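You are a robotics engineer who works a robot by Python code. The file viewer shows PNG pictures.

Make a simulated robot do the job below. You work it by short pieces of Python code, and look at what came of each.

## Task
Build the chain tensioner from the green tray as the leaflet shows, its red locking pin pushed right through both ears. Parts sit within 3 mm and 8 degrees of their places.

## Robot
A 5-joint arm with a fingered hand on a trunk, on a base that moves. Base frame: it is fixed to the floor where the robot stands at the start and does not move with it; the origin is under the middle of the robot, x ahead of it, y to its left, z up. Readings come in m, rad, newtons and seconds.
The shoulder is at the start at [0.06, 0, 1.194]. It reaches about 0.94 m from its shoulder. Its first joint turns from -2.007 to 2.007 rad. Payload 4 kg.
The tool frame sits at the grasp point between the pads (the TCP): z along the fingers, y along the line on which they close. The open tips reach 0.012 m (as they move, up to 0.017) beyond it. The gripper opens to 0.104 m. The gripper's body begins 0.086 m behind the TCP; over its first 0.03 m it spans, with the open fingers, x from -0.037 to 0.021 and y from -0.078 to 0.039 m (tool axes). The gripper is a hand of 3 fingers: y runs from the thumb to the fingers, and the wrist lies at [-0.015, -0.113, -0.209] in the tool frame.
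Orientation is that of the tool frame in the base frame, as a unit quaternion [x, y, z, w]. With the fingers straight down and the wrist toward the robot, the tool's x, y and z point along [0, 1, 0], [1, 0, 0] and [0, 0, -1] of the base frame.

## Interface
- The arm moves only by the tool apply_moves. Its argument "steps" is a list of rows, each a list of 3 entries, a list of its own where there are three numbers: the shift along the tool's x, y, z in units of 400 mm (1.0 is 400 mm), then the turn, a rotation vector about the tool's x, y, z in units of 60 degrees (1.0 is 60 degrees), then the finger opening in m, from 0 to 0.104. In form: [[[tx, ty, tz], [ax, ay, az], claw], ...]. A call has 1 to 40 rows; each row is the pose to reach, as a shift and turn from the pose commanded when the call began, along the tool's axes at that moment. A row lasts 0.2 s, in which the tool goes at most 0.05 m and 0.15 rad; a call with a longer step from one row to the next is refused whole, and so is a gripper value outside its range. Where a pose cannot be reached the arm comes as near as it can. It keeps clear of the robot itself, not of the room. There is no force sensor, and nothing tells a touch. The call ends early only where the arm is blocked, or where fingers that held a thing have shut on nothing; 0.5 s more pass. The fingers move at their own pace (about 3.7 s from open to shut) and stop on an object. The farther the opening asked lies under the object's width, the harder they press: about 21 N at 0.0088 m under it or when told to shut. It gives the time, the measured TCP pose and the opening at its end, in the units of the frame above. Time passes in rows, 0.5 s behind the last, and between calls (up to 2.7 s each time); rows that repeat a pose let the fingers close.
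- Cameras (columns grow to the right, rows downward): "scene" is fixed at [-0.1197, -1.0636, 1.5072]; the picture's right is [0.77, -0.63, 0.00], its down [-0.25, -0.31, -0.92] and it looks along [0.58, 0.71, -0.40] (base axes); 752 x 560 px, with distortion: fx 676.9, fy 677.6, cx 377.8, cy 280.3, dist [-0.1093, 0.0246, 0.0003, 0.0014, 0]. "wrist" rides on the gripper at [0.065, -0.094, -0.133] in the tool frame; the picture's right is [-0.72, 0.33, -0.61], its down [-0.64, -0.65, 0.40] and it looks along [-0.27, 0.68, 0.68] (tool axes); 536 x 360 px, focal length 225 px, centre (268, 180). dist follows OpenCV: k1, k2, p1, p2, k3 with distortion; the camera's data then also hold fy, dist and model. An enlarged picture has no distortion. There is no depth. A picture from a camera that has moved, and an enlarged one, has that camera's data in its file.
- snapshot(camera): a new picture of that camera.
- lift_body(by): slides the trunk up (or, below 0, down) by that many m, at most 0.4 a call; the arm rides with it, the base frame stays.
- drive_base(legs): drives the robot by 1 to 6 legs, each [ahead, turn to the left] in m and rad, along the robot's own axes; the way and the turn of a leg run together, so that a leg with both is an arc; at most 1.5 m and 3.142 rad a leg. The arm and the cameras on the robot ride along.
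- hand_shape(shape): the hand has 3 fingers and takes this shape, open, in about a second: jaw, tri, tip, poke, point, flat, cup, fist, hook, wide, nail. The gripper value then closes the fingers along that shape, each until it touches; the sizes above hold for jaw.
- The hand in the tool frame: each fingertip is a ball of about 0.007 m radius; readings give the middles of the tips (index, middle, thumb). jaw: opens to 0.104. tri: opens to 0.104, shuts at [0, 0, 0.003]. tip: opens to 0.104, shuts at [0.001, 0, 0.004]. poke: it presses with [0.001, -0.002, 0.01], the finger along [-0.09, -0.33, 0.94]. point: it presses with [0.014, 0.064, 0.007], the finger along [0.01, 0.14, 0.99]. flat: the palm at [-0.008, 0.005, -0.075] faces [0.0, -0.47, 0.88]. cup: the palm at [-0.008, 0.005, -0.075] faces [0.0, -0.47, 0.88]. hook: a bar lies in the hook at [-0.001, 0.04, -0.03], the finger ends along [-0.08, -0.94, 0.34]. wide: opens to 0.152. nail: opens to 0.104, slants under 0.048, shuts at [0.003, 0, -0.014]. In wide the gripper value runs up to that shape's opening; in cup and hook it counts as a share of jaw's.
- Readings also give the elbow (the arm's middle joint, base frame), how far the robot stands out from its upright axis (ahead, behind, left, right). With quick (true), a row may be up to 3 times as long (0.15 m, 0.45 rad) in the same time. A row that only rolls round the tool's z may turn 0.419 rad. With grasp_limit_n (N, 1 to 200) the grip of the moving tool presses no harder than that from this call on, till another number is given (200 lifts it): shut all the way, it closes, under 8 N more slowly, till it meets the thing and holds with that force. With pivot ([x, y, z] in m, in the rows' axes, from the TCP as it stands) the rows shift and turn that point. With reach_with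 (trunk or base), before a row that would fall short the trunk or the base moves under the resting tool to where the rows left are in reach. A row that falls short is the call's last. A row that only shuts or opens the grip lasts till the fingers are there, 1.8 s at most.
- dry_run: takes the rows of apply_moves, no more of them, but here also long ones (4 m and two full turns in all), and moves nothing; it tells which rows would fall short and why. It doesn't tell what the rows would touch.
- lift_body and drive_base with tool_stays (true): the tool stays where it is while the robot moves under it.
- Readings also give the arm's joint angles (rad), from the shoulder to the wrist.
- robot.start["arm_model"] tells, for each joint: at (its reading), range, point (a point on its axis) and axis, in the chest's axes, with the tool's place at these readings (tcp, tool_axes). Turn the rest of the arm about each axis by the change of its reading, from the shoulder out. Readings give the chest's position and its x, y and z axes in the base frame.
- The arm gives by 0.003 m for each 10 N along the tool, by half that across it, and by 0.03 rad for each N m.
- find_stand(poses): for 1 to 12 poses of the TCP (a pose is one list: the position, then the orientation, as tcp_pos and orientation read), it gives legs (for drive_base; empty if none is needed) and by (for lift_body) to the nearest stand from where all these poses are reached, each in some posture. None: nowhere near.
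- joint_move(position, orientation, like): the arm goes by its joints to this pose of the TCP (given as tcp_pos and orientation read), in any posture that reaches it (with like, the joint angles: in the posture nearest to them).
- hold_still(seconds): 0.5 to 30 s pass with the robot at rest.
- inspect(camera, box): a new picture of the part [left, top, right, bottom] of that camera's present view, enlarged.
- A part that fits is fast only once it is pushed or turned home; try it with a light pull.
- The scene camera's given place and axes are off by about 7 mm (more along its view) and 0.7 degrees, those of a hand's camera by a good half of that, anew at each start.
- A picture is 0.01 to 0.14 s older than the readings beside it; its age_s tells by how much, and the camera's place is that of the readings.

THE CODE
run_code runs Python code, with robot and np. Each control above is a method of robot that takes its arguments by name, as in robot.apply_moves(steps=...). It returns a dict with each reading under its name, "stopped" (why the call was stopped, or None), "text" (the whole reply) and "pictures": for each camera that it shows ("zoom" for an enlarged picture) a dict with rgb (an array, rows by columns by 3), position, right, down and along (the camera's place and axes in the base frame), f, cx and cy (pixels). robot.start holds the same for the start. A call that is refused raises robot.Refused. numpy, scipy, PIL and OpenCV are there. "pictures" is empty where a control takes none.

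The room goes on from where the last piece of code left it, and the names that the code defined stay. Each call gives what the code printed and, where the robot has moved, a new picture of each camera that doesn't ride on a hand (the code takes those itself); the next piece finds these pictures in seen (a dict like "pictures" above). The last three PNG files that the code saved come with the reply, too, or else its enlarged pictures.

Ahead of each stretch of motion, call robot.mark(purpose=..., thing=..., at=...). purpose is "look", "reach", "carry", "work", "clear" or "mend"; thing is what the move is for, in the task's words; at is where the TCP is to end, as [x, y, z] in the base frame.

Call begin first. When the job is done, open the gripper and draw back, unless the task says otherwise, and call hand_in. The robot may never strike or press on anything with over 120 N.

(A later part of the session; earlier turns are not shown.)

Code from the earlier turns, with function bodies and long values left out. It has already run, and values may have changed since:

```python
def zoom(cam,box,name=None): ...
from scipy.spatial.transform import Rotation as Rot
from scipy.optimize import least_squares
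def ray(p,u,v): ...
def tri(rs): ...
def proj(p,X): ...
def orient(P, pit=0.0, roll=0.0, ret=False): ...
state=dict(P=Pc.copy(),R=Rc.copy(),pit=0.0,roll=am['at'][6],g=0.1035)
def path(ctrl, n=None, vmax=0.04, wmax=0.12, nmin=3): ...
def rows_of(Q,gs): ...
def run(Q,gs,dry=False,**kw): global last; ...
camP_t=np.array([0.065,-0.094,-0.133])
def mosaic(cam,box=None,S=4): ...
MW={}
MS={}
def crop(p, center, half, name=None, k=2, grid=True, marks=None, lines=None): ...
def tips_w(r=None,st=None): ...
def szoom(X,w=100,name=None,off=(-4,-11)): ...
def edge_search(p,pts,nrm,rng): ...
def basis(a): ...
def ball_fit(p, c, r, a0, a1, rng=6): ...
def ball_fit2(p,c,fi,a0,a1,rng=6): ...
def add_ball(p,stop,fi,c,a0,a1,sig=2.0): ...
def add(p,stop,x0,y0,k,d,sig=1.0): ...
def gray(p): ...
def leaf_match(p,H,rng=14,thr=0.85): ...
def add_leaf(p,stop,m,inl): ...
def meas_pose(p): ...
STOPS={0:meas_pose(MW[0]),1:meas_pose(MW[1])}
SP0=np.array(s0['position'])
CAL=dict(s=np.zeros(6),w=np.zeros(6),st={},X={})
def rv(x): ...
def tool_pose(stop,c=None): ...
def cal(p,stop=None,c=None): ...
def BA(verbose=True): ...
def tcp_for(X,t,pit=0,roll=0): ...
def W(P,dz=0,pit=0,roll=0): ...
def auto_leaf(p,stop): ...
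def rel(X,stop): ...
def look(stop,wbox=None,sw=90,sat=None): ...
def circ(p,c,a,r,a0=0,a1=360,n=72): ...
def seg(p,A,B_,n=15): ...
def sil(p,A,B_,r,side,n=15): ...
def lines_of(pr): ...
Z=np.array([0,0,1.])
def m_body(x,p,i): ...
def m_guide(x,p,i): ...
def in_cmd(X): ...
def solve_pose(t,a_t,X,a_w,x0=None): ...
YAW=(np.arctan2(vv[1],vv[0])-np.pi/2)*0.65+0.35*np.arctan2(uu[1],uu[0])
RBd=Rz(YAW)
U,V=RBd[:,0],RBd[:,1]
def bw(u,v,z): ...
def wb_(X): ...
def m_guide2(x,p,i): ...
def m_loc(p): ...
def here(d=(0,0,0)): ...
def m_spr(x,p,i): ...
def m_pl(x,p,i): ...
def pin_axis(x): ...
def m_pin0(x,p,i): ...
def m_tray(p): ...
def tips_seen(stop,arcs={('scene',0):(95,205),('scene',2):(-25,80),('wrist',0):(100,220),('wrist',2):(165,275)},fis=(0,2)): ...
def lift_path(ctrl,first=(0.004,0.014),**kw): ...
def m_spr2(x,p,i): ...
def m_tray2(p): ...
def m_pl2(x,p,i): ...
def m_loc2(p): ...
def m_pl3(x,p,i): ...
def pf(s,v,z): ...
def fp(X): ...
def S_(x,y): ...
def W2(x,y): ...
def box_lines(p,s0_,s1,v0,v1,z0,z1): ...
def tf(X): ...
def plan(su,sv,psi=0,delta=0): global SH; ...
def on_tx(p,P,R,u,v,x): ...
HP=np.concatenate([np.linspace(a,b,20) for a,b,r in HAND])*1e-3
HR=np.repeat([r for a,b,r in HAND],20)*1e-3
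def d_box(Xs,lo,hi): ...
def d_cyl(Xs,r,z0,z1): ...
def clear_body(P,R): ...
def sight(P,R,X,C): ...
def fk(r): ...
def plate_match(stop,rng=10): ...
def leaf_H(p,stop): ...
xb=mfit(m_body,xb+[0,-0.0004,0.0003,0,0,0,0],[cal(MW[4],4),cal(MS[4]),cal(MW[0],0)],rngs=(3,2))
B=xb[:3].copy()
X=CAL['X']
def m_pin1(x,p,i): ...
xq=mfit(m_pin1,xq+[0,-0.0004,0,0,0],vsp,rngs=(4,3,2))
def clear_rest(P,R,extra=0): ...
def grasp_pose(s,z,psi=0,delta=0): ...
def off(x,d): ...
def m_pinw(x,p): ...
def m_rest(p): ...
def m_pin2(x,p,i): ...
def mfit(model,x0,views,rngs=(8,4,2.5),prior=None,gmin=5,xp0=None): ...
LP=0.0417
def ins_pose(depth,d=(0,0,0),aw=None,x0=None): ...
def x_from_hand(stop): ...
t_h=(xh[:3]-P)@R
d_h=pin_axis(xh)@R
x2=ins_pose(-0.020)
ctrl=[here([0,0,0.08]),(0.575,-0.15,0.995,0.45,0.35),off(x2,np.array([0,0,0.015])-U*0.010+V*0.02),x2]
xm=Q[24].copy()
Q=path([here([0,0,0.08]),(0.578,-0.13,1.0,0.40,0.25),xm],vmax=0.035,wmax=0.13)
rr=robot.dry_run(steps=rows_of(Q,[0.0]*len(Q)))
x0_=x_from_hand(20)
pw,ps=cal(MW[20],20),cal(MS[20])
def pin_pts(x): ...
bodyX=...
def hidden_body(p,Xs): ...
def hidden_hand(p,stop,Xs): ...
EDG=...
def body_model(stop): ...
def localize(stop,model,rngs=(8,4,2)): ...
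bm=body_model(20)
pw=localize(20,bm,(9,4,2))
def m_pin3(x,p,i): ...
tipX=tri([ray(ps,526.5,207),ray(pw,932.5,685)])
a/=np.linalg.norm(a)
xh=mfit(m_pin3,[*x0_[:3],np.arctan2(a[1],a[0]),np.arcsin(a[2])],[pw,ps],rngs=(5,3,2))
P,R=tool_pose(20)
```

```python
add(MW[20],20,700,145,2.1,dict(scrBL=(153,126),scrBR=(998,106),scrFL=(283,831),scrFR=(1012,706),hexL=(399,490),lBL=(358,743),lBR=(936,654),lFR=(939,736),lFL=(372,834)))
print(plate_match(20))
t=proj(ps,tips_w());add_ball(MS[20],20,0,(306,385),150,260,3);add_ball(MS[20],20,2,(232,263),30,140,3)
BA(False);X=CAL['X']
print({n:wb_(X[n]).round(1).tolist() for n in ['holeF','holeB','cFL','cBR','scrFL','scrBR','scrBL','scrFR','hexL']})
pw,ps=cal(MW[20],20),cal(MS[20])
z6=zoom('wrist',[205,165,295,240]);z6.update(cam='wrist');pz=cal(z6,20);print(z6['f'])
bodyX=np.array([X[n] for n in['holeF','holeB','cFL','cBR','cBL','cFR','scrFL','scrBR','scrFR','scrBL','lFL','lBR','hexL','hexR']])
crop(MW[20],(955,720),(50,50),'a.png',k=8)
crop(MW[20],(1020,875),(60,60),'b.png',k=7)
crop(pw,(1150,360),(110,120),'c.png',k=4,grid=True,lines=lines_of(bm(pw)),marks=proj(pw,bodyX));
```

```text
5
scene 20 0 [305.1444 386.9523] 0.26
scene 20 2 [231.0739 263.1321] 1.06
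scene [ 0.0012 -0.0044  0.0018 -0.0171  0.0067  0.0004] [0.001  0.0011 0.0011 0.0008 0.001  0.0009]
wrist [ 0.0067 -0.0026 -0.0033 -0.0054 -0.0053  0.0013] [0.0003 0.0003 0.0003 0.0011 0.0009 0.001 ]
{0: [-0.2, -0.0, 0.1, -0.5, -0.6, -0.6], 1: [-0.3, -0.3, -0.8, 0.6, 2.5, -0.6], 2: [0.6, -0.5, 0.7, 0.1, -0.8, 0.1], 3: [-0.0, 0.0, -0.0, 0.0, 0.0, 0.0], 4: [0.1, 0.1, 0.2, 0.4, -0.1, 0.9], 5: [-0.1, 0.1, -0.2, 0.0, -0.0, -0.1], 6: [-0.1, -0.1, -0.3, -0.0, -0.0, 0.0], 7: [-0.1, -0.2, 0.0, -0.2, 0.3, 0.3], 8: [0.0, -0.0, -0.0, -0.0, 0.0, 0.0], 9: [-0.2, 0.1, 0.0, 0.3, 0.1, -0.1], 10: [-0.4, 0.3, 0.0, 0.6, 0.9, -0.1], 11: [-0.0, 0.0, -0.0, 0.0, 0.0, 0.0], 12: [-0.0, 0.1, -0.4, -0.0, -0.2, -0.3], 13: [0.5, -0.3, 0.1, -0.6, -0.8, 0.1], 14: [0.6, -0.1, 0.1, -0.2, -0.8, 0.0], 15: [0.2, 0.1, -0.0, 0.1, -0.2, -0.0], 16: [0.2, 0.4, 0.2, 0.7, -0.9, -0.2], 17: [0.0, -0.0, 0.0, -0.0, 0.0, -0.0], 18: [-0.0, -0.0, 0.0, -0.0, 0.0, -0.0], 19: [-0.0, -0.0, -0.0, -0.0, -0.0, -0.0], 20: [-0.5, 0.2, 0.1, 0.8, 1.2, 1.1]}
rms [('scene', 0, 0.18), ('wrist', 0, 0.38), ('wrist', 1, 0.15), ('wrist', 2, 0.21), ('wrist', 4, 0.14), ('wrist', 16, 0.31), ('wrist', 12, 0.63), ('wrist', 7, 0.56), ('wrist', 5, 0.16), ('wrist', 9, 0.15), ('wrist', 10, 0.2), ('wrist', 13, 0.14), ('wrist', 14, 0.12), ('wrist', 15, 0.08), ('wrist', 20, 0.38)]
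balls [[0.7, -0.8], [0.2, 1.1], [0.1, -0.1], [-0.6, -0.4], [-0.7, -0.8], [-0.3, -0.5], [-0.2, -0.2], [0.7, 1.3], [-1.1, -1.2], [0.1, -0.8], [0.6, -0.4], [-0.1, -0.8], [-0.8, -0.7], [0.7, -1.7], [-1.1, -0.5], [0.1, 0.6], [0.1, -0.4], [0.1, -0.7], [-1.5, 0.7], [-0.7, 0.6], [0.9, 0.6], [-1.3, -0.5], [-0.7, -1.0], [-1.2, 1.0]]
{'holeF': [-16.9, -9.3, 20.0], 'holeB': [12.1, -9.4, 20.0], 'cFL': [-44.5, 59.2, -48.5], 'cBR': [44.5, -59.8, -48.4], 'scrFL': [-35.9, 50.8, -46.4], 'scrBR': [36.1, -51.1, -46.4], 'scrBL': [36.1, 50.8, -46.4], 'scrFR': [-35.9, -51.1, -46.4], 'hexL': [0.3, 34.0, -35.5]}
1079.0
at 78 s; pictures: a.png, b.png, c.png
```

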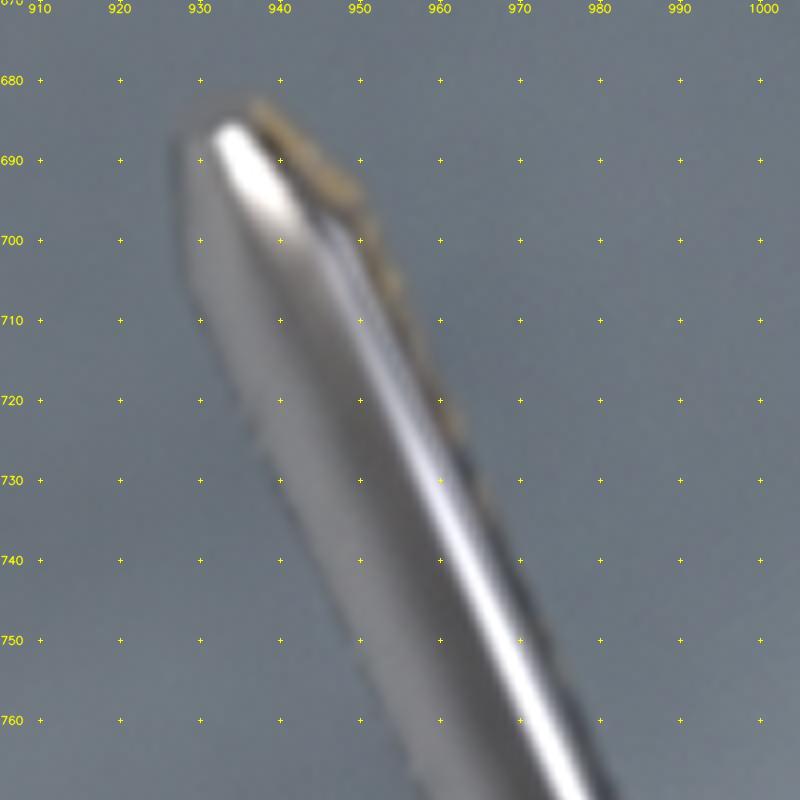

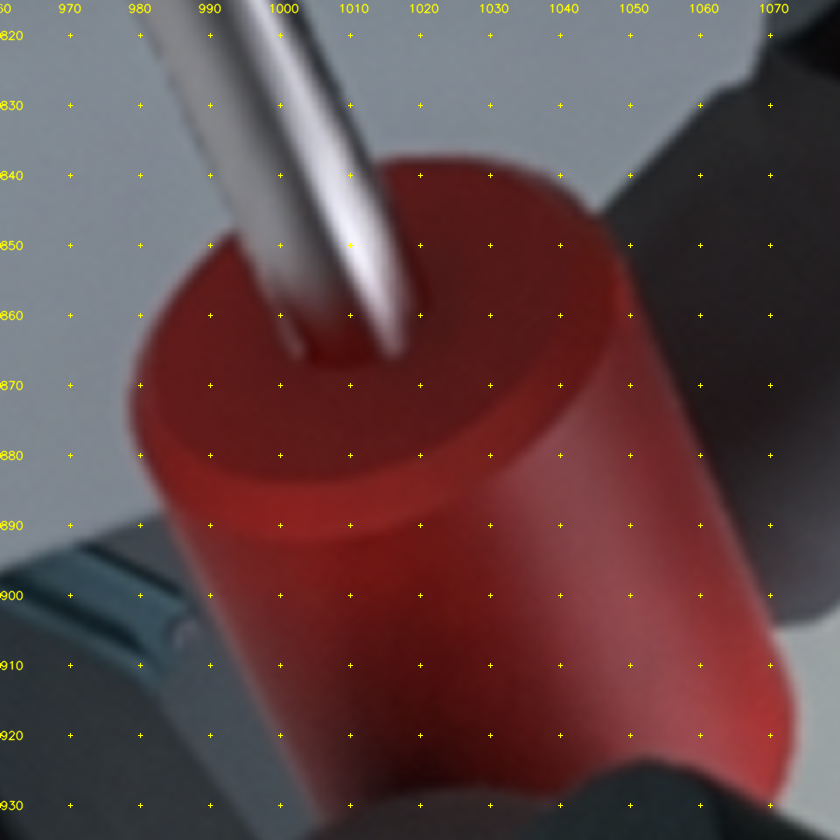

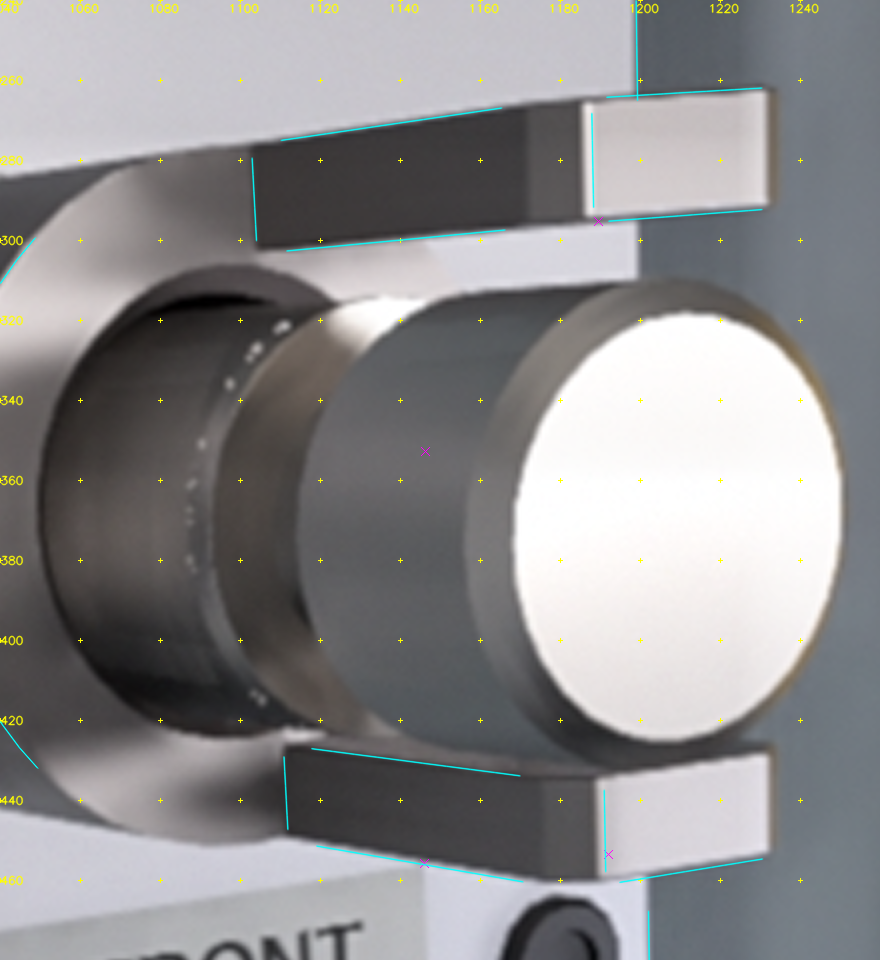

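```python
B=bw(0.07,-0.13,-0.18);HOLE=bw(-17,-9.2,20.17);LP=0.042
def pin_fit(x0,picks,prior=None):
    def f(x):
        a=pin_axis(x);r=[]
        for p,k,uv in picks:
            if k is None:
                A_,B2=proj(p,[x[:3],x[:3]+a*LP]);T=(B2-A_)/np.linalg.norm(B2-A_);e=np.array(uv)-A_;r.append([T[0]*e[1]-T[1]*e[0]])
            else: r.append(proj(p,x[:3]+a*k)-uv)
        if prior is not None: r.append((x-x0)/prior)
        return np.concatenate(r)
    so=least_squares(f,x0,x_scale=0.001);print('res',so.fun.round(1));return so.x
WP=[(LP,(932.3,684.7)),(None,(943.2,710)),(None,(966.5,760)),(None,(993,820)),(0,(1011.3,860.7))]
xh=pin_fit(xh,[(pw,k,uv) for k,uv in WP]+[(ps,LP,(526.7,207)),(ps,-0.02,(251,341.7)),(ps,None,(372.7,281.7)),(ps,None,(492.7,224))])
P,R=tool_pose(20);print('before',t_h,d_h);t_h=(xh[:3]-P)@R;d_h=pin_axis(xh)@R;print('now',t_h,d_h,'tool-cmd',(P-state['P'])@RBd*1e3,Rot.from_matrix(R@state['R'].T).as_rotvec())
crop(ps,(376,280),(180,120),'a.png',k=3,grid=False,lines=lines_of(m_pin3(xh,ps,0)),marks=proj(ps,pin_pts(xh)))
crop(pw,proj(pw,xh[:3]+pin_axis(xh)*.012),(110,150),'b.png',k=3,grid=False,lines=lines_of(m_pin3(xh,pw,0)),marks=proj(pw,pin_pts(xh)))
for dep in(-12,-10,-8,-6,-4,-2):
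    x2=ins_pose(dep*1e-3);P=x2[:3];R=orient(P,*x2[3:]);tip=HOLE+U*dep*1e-3
    print(dep,x2,'hidden from wrist',hidden_body(dict(position=P+R@(camP_t+CAL['w'][:3])),np.array([tip,tip+V*.002])),[float(sight(P,R,tip-U*k*1e-3,SP0)) for k in(0,10,20,30,40,50,61)])
```

```text
res [ 0.2 -0.3 -0.7  0.2 -0.1 -0.4 -1.  -1.4  0.4  0.  -0.5 -0.1  0.6]
before [ 0.0155 -0.0002 -0.0029] [ 0.8545  0.0144 -0.5192]
now [ 0.0164 -0.0002 -0.0034] [ 0.8424  0.0162 -0.5386] tool-cmd [-0.1979 -0.4289 -0.1535] [0.0009 0.0015 0.0013]
-12 [ 0.4888 -0.3819  0.9465  1.097   1.4864] hidden from wrist [False False] [-7.3, -4.3, -1.1, -5.8, -1.2, 4.4, 3.9]
-10 [ 0.4907 -0.3825  0.9465  1.0968  1.4848] hidden from wrist [False False] [-7.2, -4.2, -1.1, -5.9, -1.1, 4.4, 3.9]
-8 [ 0.4926 -0.3831  0.9465  1.0966  1.4832] hidden from wrist [False False] [-7.0, -4.1, -1.0, -6.0, -1.1, 4.4, 3.9]
-6 [ 0.4945 -0.3837  0.9465  1.0964  1.4816] hidden from wrist [False False] [-6.9, -4.0, -0.9, -6.1, -1.0, 4.4, 3.9]
-4 [ 0.4964 -0.3843  0.9465  1.0962  1.48  ] hidden from wrist [ True  True] [-6.7, -3.9, -0.8, -6.1, -0.9, 4.4, 3.9]
-2 [ 0.4983 -0.3849  0.9465  1.096   1.4785] hidden from wrist [ True  True] [-6.6, -3.8, -0.7, -6.2, -0.8, 4.4, 4.0]
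at 78 s; pictures: a.png, b.png
```

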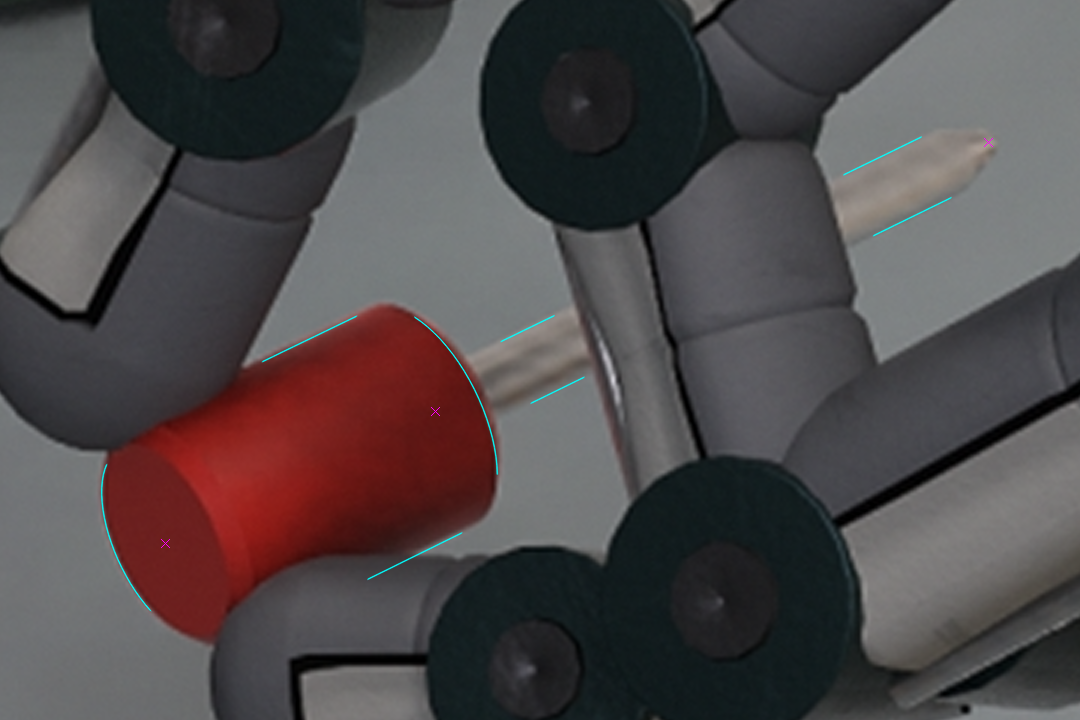

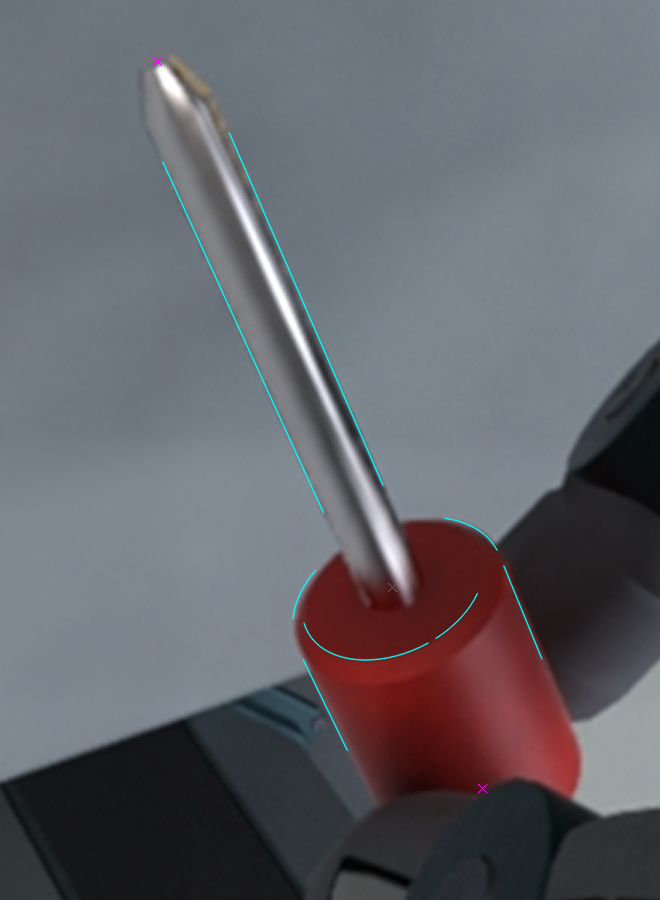

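```python
x2=ins_pose(-0.008)
robot.mark(purpose='carry',thing='red locking pin',at=[float(v) for v in x2[:3]])
Q=path([ins_pose(-0.024),ins_pose(-0.014),x2],vmax=0.018,wmax=0.09)
for q in Q: R=orient(q[:3],*q[3:]);print(wb_(q[:3]+R@(t_h+d_h*LP)).round(1),clear_body(q[:3],R)['pl'][0])
r=run(Q,[0.0]*len(Q))
EDG[:4]=[((-27.45,36,-47.6),(-27.45,-36,-47.6),25),((-38.45,36,-47.6),(-38.45,-36,-47.6),25),((-29,40,-47.6),(-37,40,-47.6),8),((-29,-40,-47.6),(-37,-40,-47.6),8)]
EDG[:]=[e for e in EDG if e[0][1]!=-4.2]
def body_model2(stop):
    base=body_model(stop);p0=cal(MW[stop],stop);h,w=p0['rgb'].shape[:2];S=[]
    for su in(1,-1):
        for sv in(1,-1):
            c=bw(36*su,51*sv,-47.6);ring=np.array([c+U*.006,c-U*.006,c+V*.006,c-V*.006]);uv=proj(p0,ring)
            if not(hidden_body(p0,ring).any() or hidden_hand(p0,stop,ring).any()) and (uv>10).all() and (uv<[w-10,h-10]).all(): S.append(c)
    return lambda p:base(p)[:-1]+[circ(p,c,Z,0.005,n=24) for c in S]
def pin_look(stop):
    MW[stop]=mosaic('wrist',[0,0,440,360]);STOPS[stop]=meas_pose(MW[stop])
    MS[stop]=szoom(bw(-28,-9,20),90);bm=body_model2(stop);pw=localize(stop,bm,(6,3,2));ps=cal(MS[stop])
    x=x_from_hand(stop);print('pin (tip, head front, rear)',(wb_(pin_pts(x))-wb_(HOLE)).round(2).tolist())
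    crop(ps,(376,280),(260,170),'a.png',k=2.2,lines=lines_of(m_pin3(x,ps,0)),marks=proj(ps,np.vstack([pin_pts(x),HOLE])))
    crop(pw,(960,780),(130,170),'b.png',k=3,lines=lines_of(m_pin3(x,pw,0)+bm(pw)),marks=proj(pw,pin_pts(x)))
    crop(pw,proj(pw,bw(0,0,-30)),(260,260),'c.png',k=1.8,grid=False,lines=lines_of(bm(pw)))
    return pw,ps,x
pw,ps,x=pin_look(21)
```

```text
[-42.3  55.3  42.4] 33.5
[-41.7  45.2  38.8] 34.3
[-40.9  28.5  33. ] 39.2
[-39.7   8.4  26.1] 49.8
[-37.   -8.4  20.4] 54.9
[-28.   -9.2  20.2] 48.6
[-25.   -9.2  20.2] 46.7
stopped None t 79.4 tcp [ 0.4922 -0.3836  0.9461] err mm [-0.4 -0.5 -0.4] rot err [ 0.0004  0.0031 -0.0022] w 0.0119
 tips [[0.0006, 0.0108, 0.0038], [-0.0089, -0.0037, -0.0559], [0.0, -0.0137, 0.0036]] q [-1.059, 0.682, 0.0, 1.857, 0.0, 1.056, 1.482] chest [0.0829, -0.351, 1.1939]
fit n 191 med 0.26
loc [-0.4898  0.679  -0.0689  1.9143 -0.4049 -0.6224] tool-cmd (u,v,z) [-0.4576 -0.0267 -0.0049]
pin (tip, head front, rear) [[-8.46, -0.15, -0.15], [-50.46, -0.06, -0.04], [-70.46, -0.01, 0.01]]
at 79 s; pictures: scene, a.png, b.png, c.png
```

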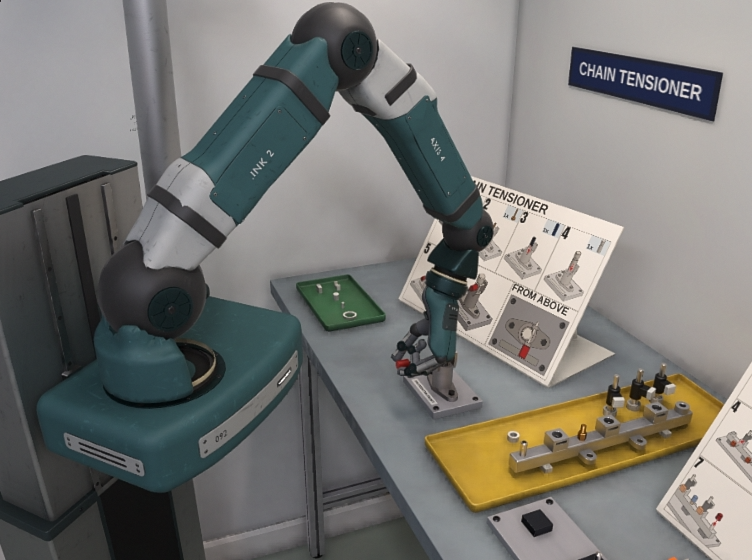

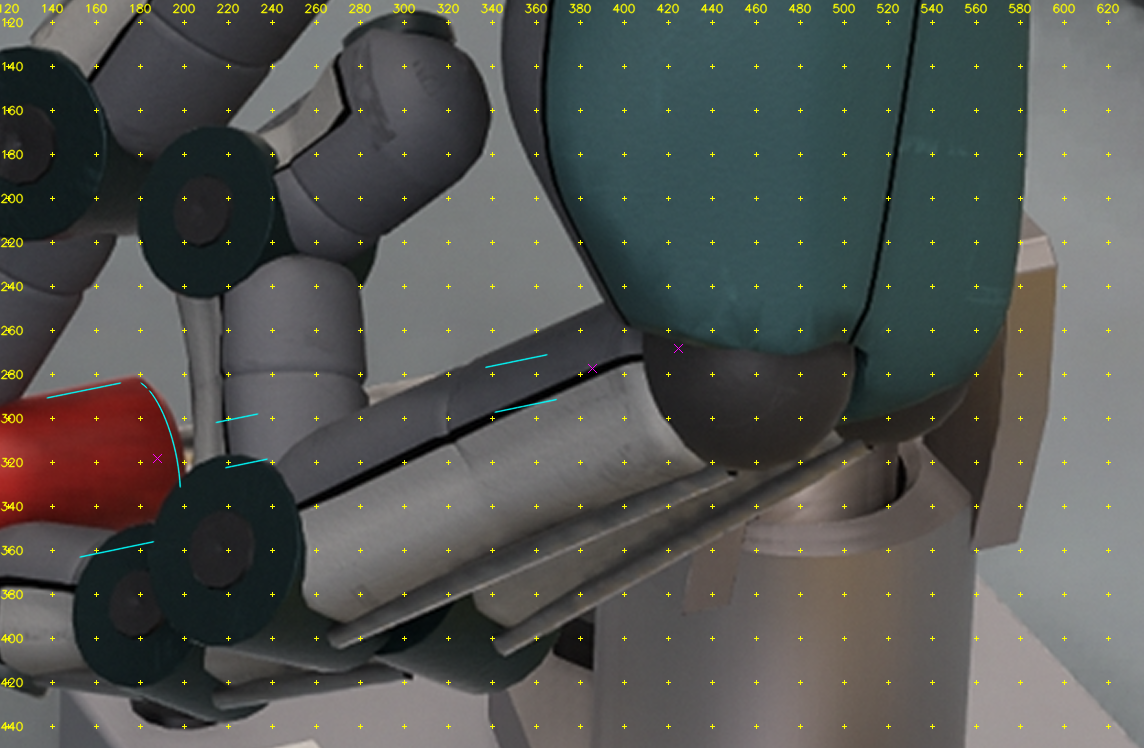

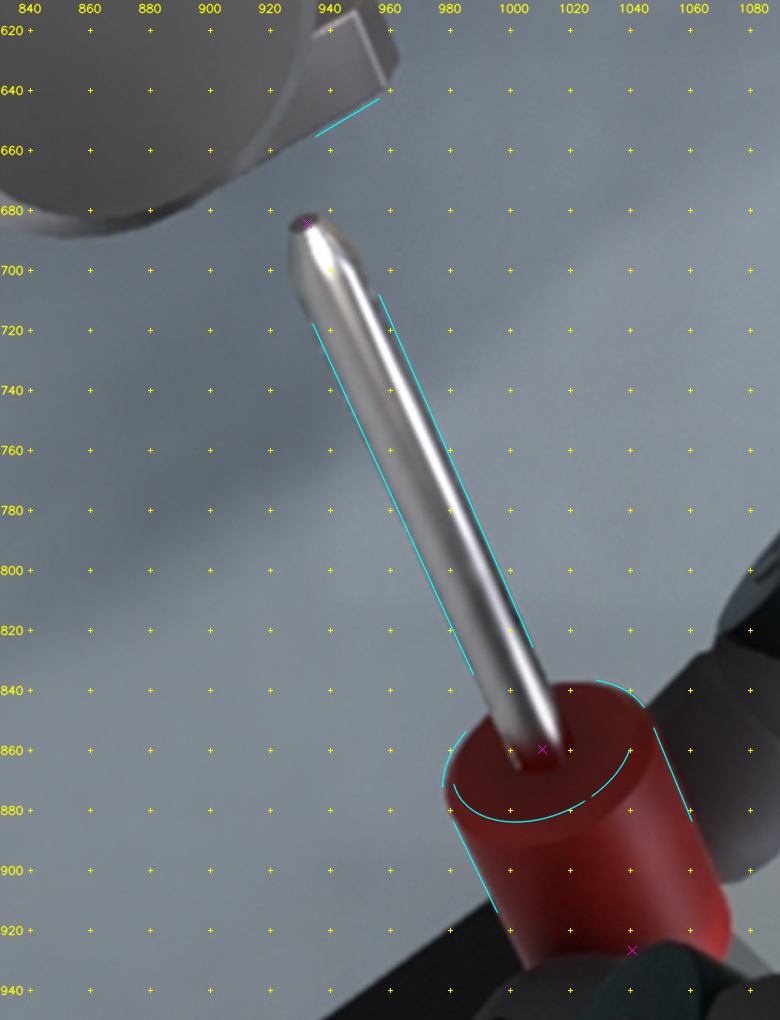

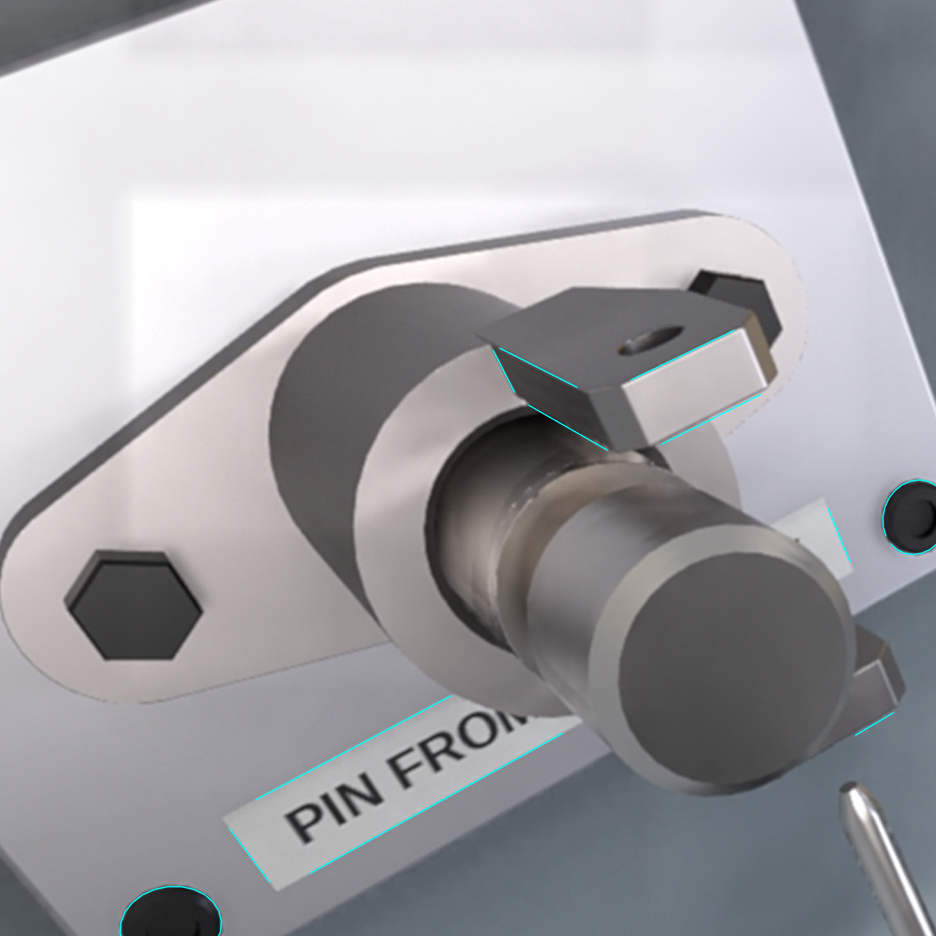

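```python
xe=ins_pose(0.042)
robot.mark(purpose='work',thing='red locking pin',at=[float(v) for v in xe[:3]])
Q=np.array([ins_pose(d*1e-3) for d in(-5.5,-2.5,0.5,3.5,7,10)])
r=run(Q,[0.0]*len(Q))
pw,ps,x=pin_look(22)
```

```text
stopped None t 81.1 tcp [ 0.5093 -0.3891  0.9455] err mm [-0.4 -0.6 -1. ] rot err [ 0.0015  0.002  -0.0006] w 0.0119
 tips [[0.0006, 0.0108, 0.0038], [-0.0089, -0.0037, -0.0559], [0.0, -0.0137, 0.0036]] q [-1.049, 0.717, 0.0, 1.789, 0.0, 1.086, 1.468] chest [0.0829, -0.3509, 1.1939]
fit n 190 med 0.25
loc [-0.4859  0.7285 -0.3305  1.5389 -2.1244 -0.8337] tool-cmd (u,v,z) [-0.4911  0.3118 -0.7496]
pin (tip, head front, rear) [[9.51, 0.28, -0.74], [-32.49, 0.31, -0.74], [-52.49, 0.33, -0.74]]
at 81 s; pictures: scene, a.png, b.png, c.png
```

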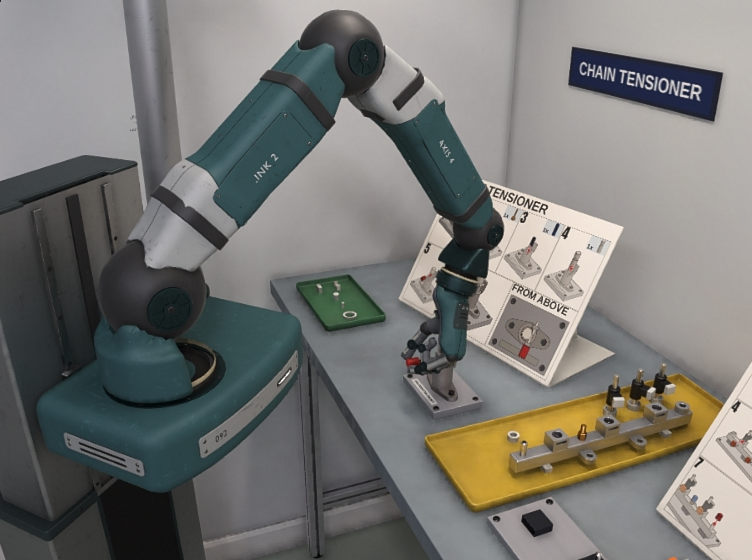

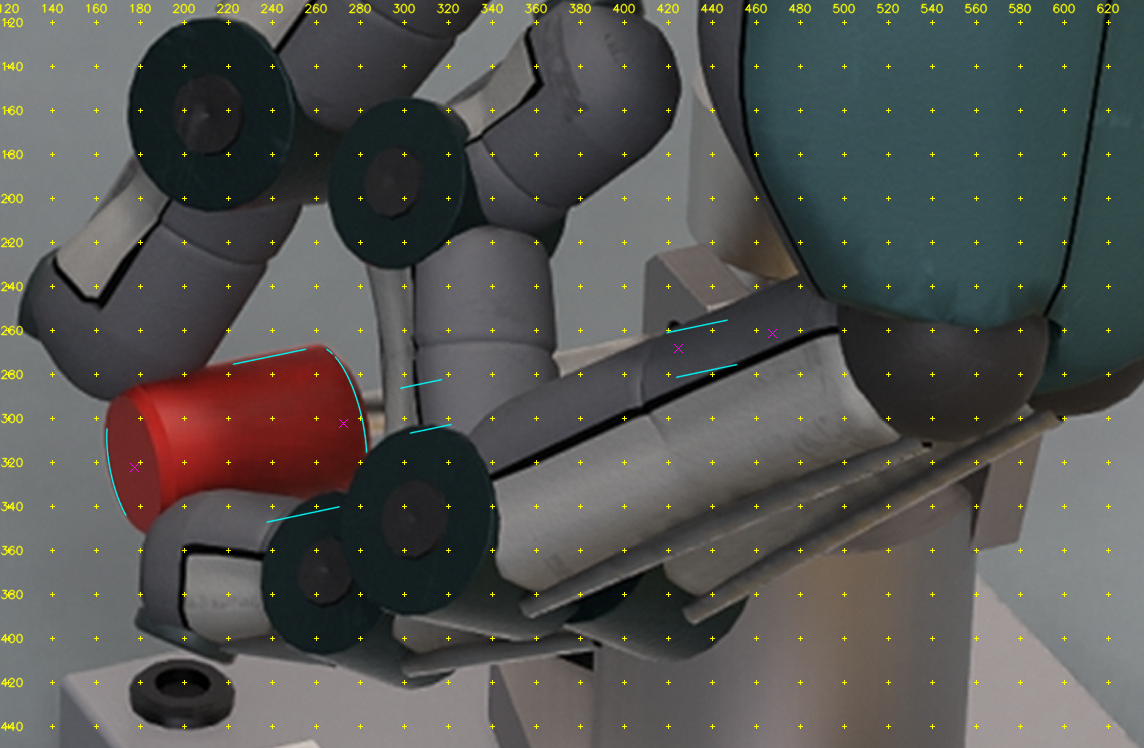

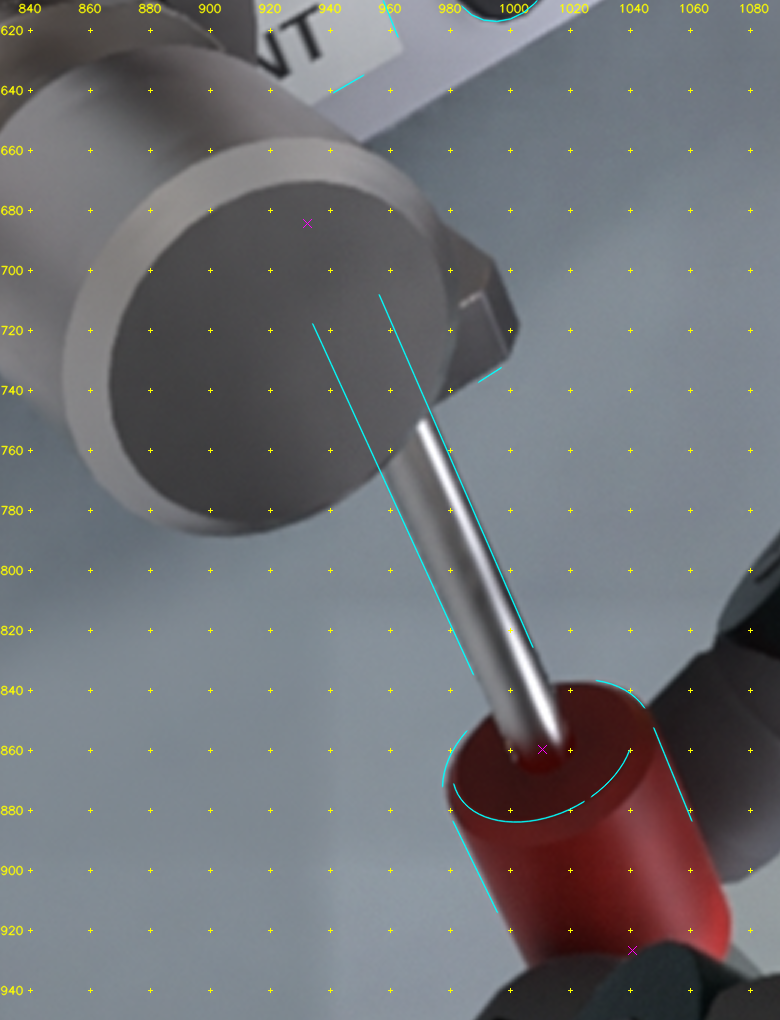

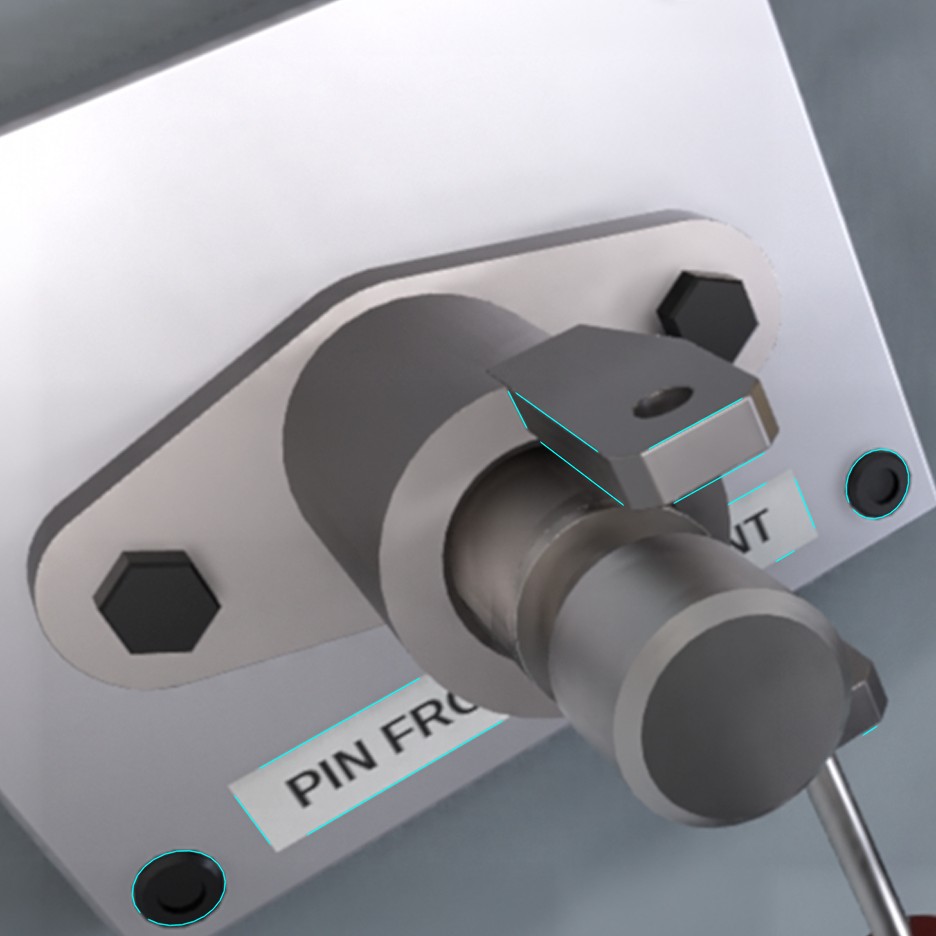

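```python
dc=Z*0.0003-V*0.0002
Q=np.array([ins_pose(d*1e-3,dc) for d in(13,18,23,27,30,33,36)])
r=run(Q,[0.0]*len(Q))
pw,ps,x=pin_look(23)
print(clear_body(*tool_pose(23)))
```

```text
stopped None t 82.8 tcp [ 0.5349 -0.3965  0.9461] err mm [ 0.4  0.1 -0.6] rot err [ 0.      0.0064 -0.0013] w 0.0112
 tips [[0.0006, 0.0108, 0.0038], [-0.008, -0.0029, -0.0545], [-0.001, -0.0133, 0.0034]] q [-1.031, 0.766, 0.0, 1.688, 0.0, 1.14, 1.454] chest [0.083, -0.351, 1.1939]
fit n 161 med 0.3
loc [-0.8633  1.2806 -0.6856  1.1213  0.6574 -0.5212] tool-cmd (u,v,z) [-1.0454  0.6601 -0.8723]
pin (tip, head front, rear) [[34.94, 0.26, -0.89], [-7.06, 0.4, -0.66], [-27.06, 0.47, -0.55]]
{'pl': (np.float64(7.8), 6), 'barrel': (np.float64(22.5), 1), 'ear': (np.float64(11.3), 1)}
at 83 s; pictures: scene, a.png, b.png, c.png
```

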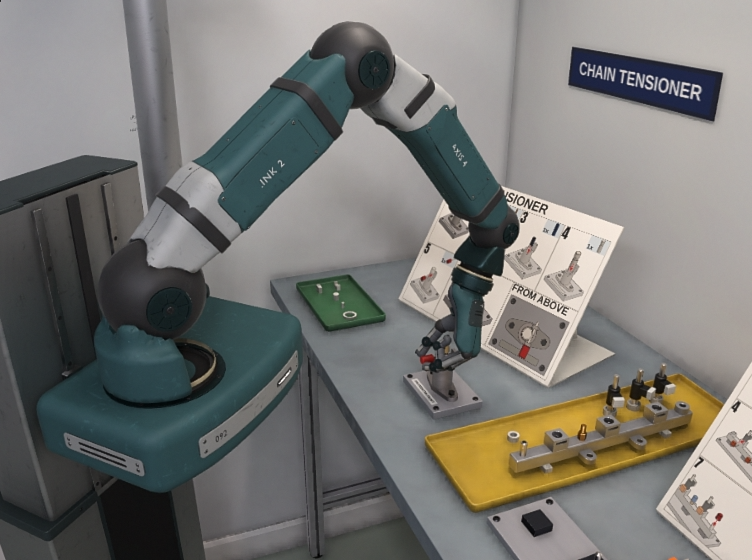

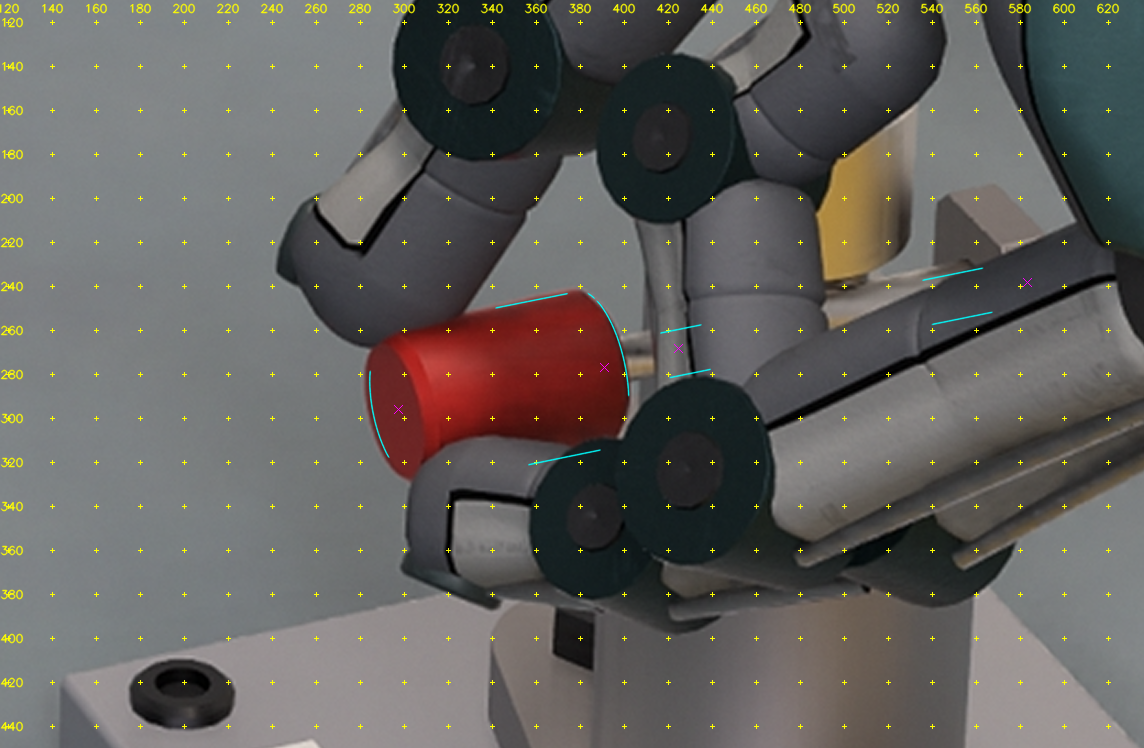

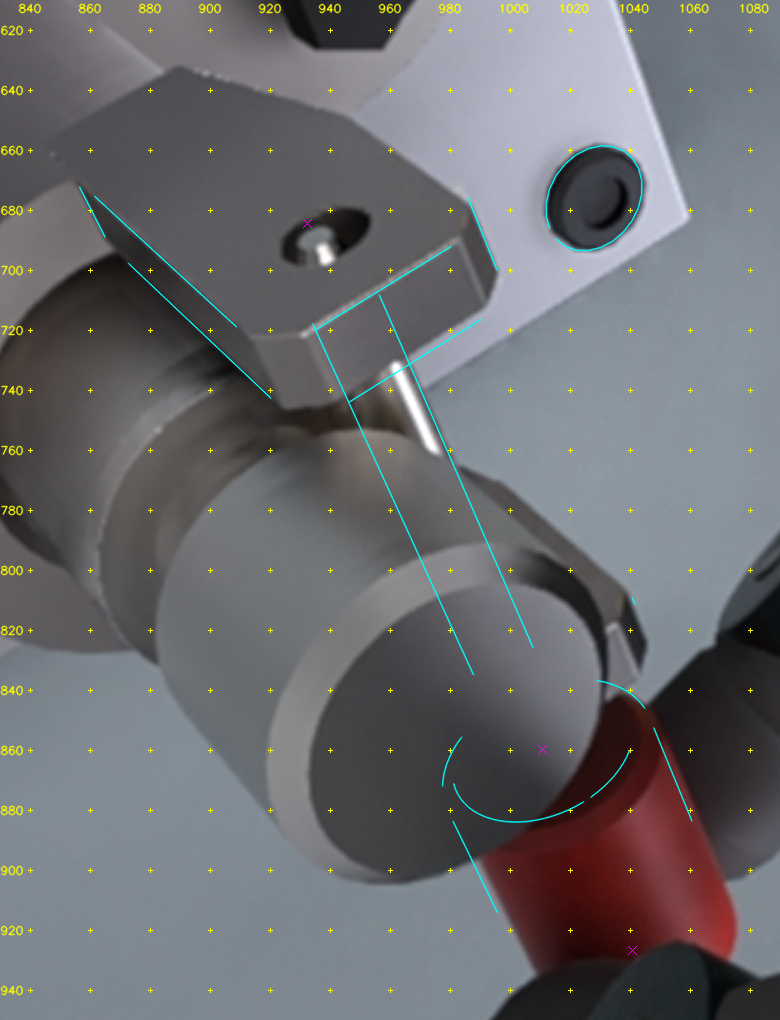

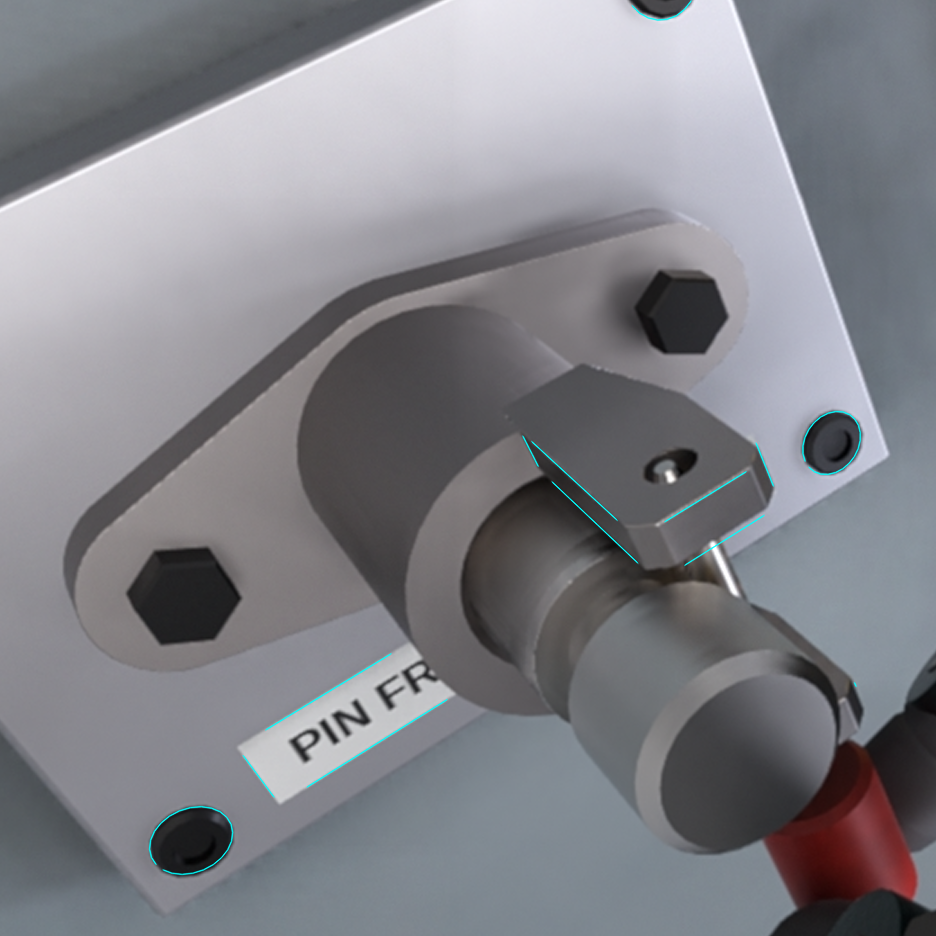

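```python
dc=Z*0.0006-V*0.0004
Q=np.array([ins_pose(d*1e-3,dc) for d in(38.5,41,43,44.8)])
r=run(Q,[0.0]*len(Q))
pw,ps,x=pin_look(24)
xf=np.r_[HOLE,YAW,0.0]
p=szoom(bw(-10,-9,20),70);pp=cal(p)
crop(pp,(376,280),(290,150),'c.png',k=2,grid=False,lines=lines_of(m_pin3(xf,pp,0)),marks=proj(pp,pin_pts(xf)));
```

```text
stopped None t 84.1 tcp [ 0.5414 -0.4     0.9455] err mm [-1.4 -0.6 -1.5] rot err [-0.0004  0.0028 -0.0012] w 0.0122
 tips [[0.0018, 0.0127, 0.0043], [-0.008, -0.0029, -0.0545], [0.0002, -0.0135, 0.0018]] q [-1.026, 0.78, 0.0, 1.658, 0.0, 1.152, 1.445] chest [0.0827, -0.3507, 1.1939]
fit n 173 med 0.28
loc [-0.6237  1.1349 -0.0425  0.6077 -2.9794 -0.7794] tool-cmd (u,v,z) [-1.6488  0.273  -0.5151]
pin (tip, head front, rear) [[43.16, -0.24, 0.15], [1.16, -0.15, 0.1], [-18.84, -0.11, 0.08]]
at 84 s; pictures: scene, a.png, b.png, c.png
```

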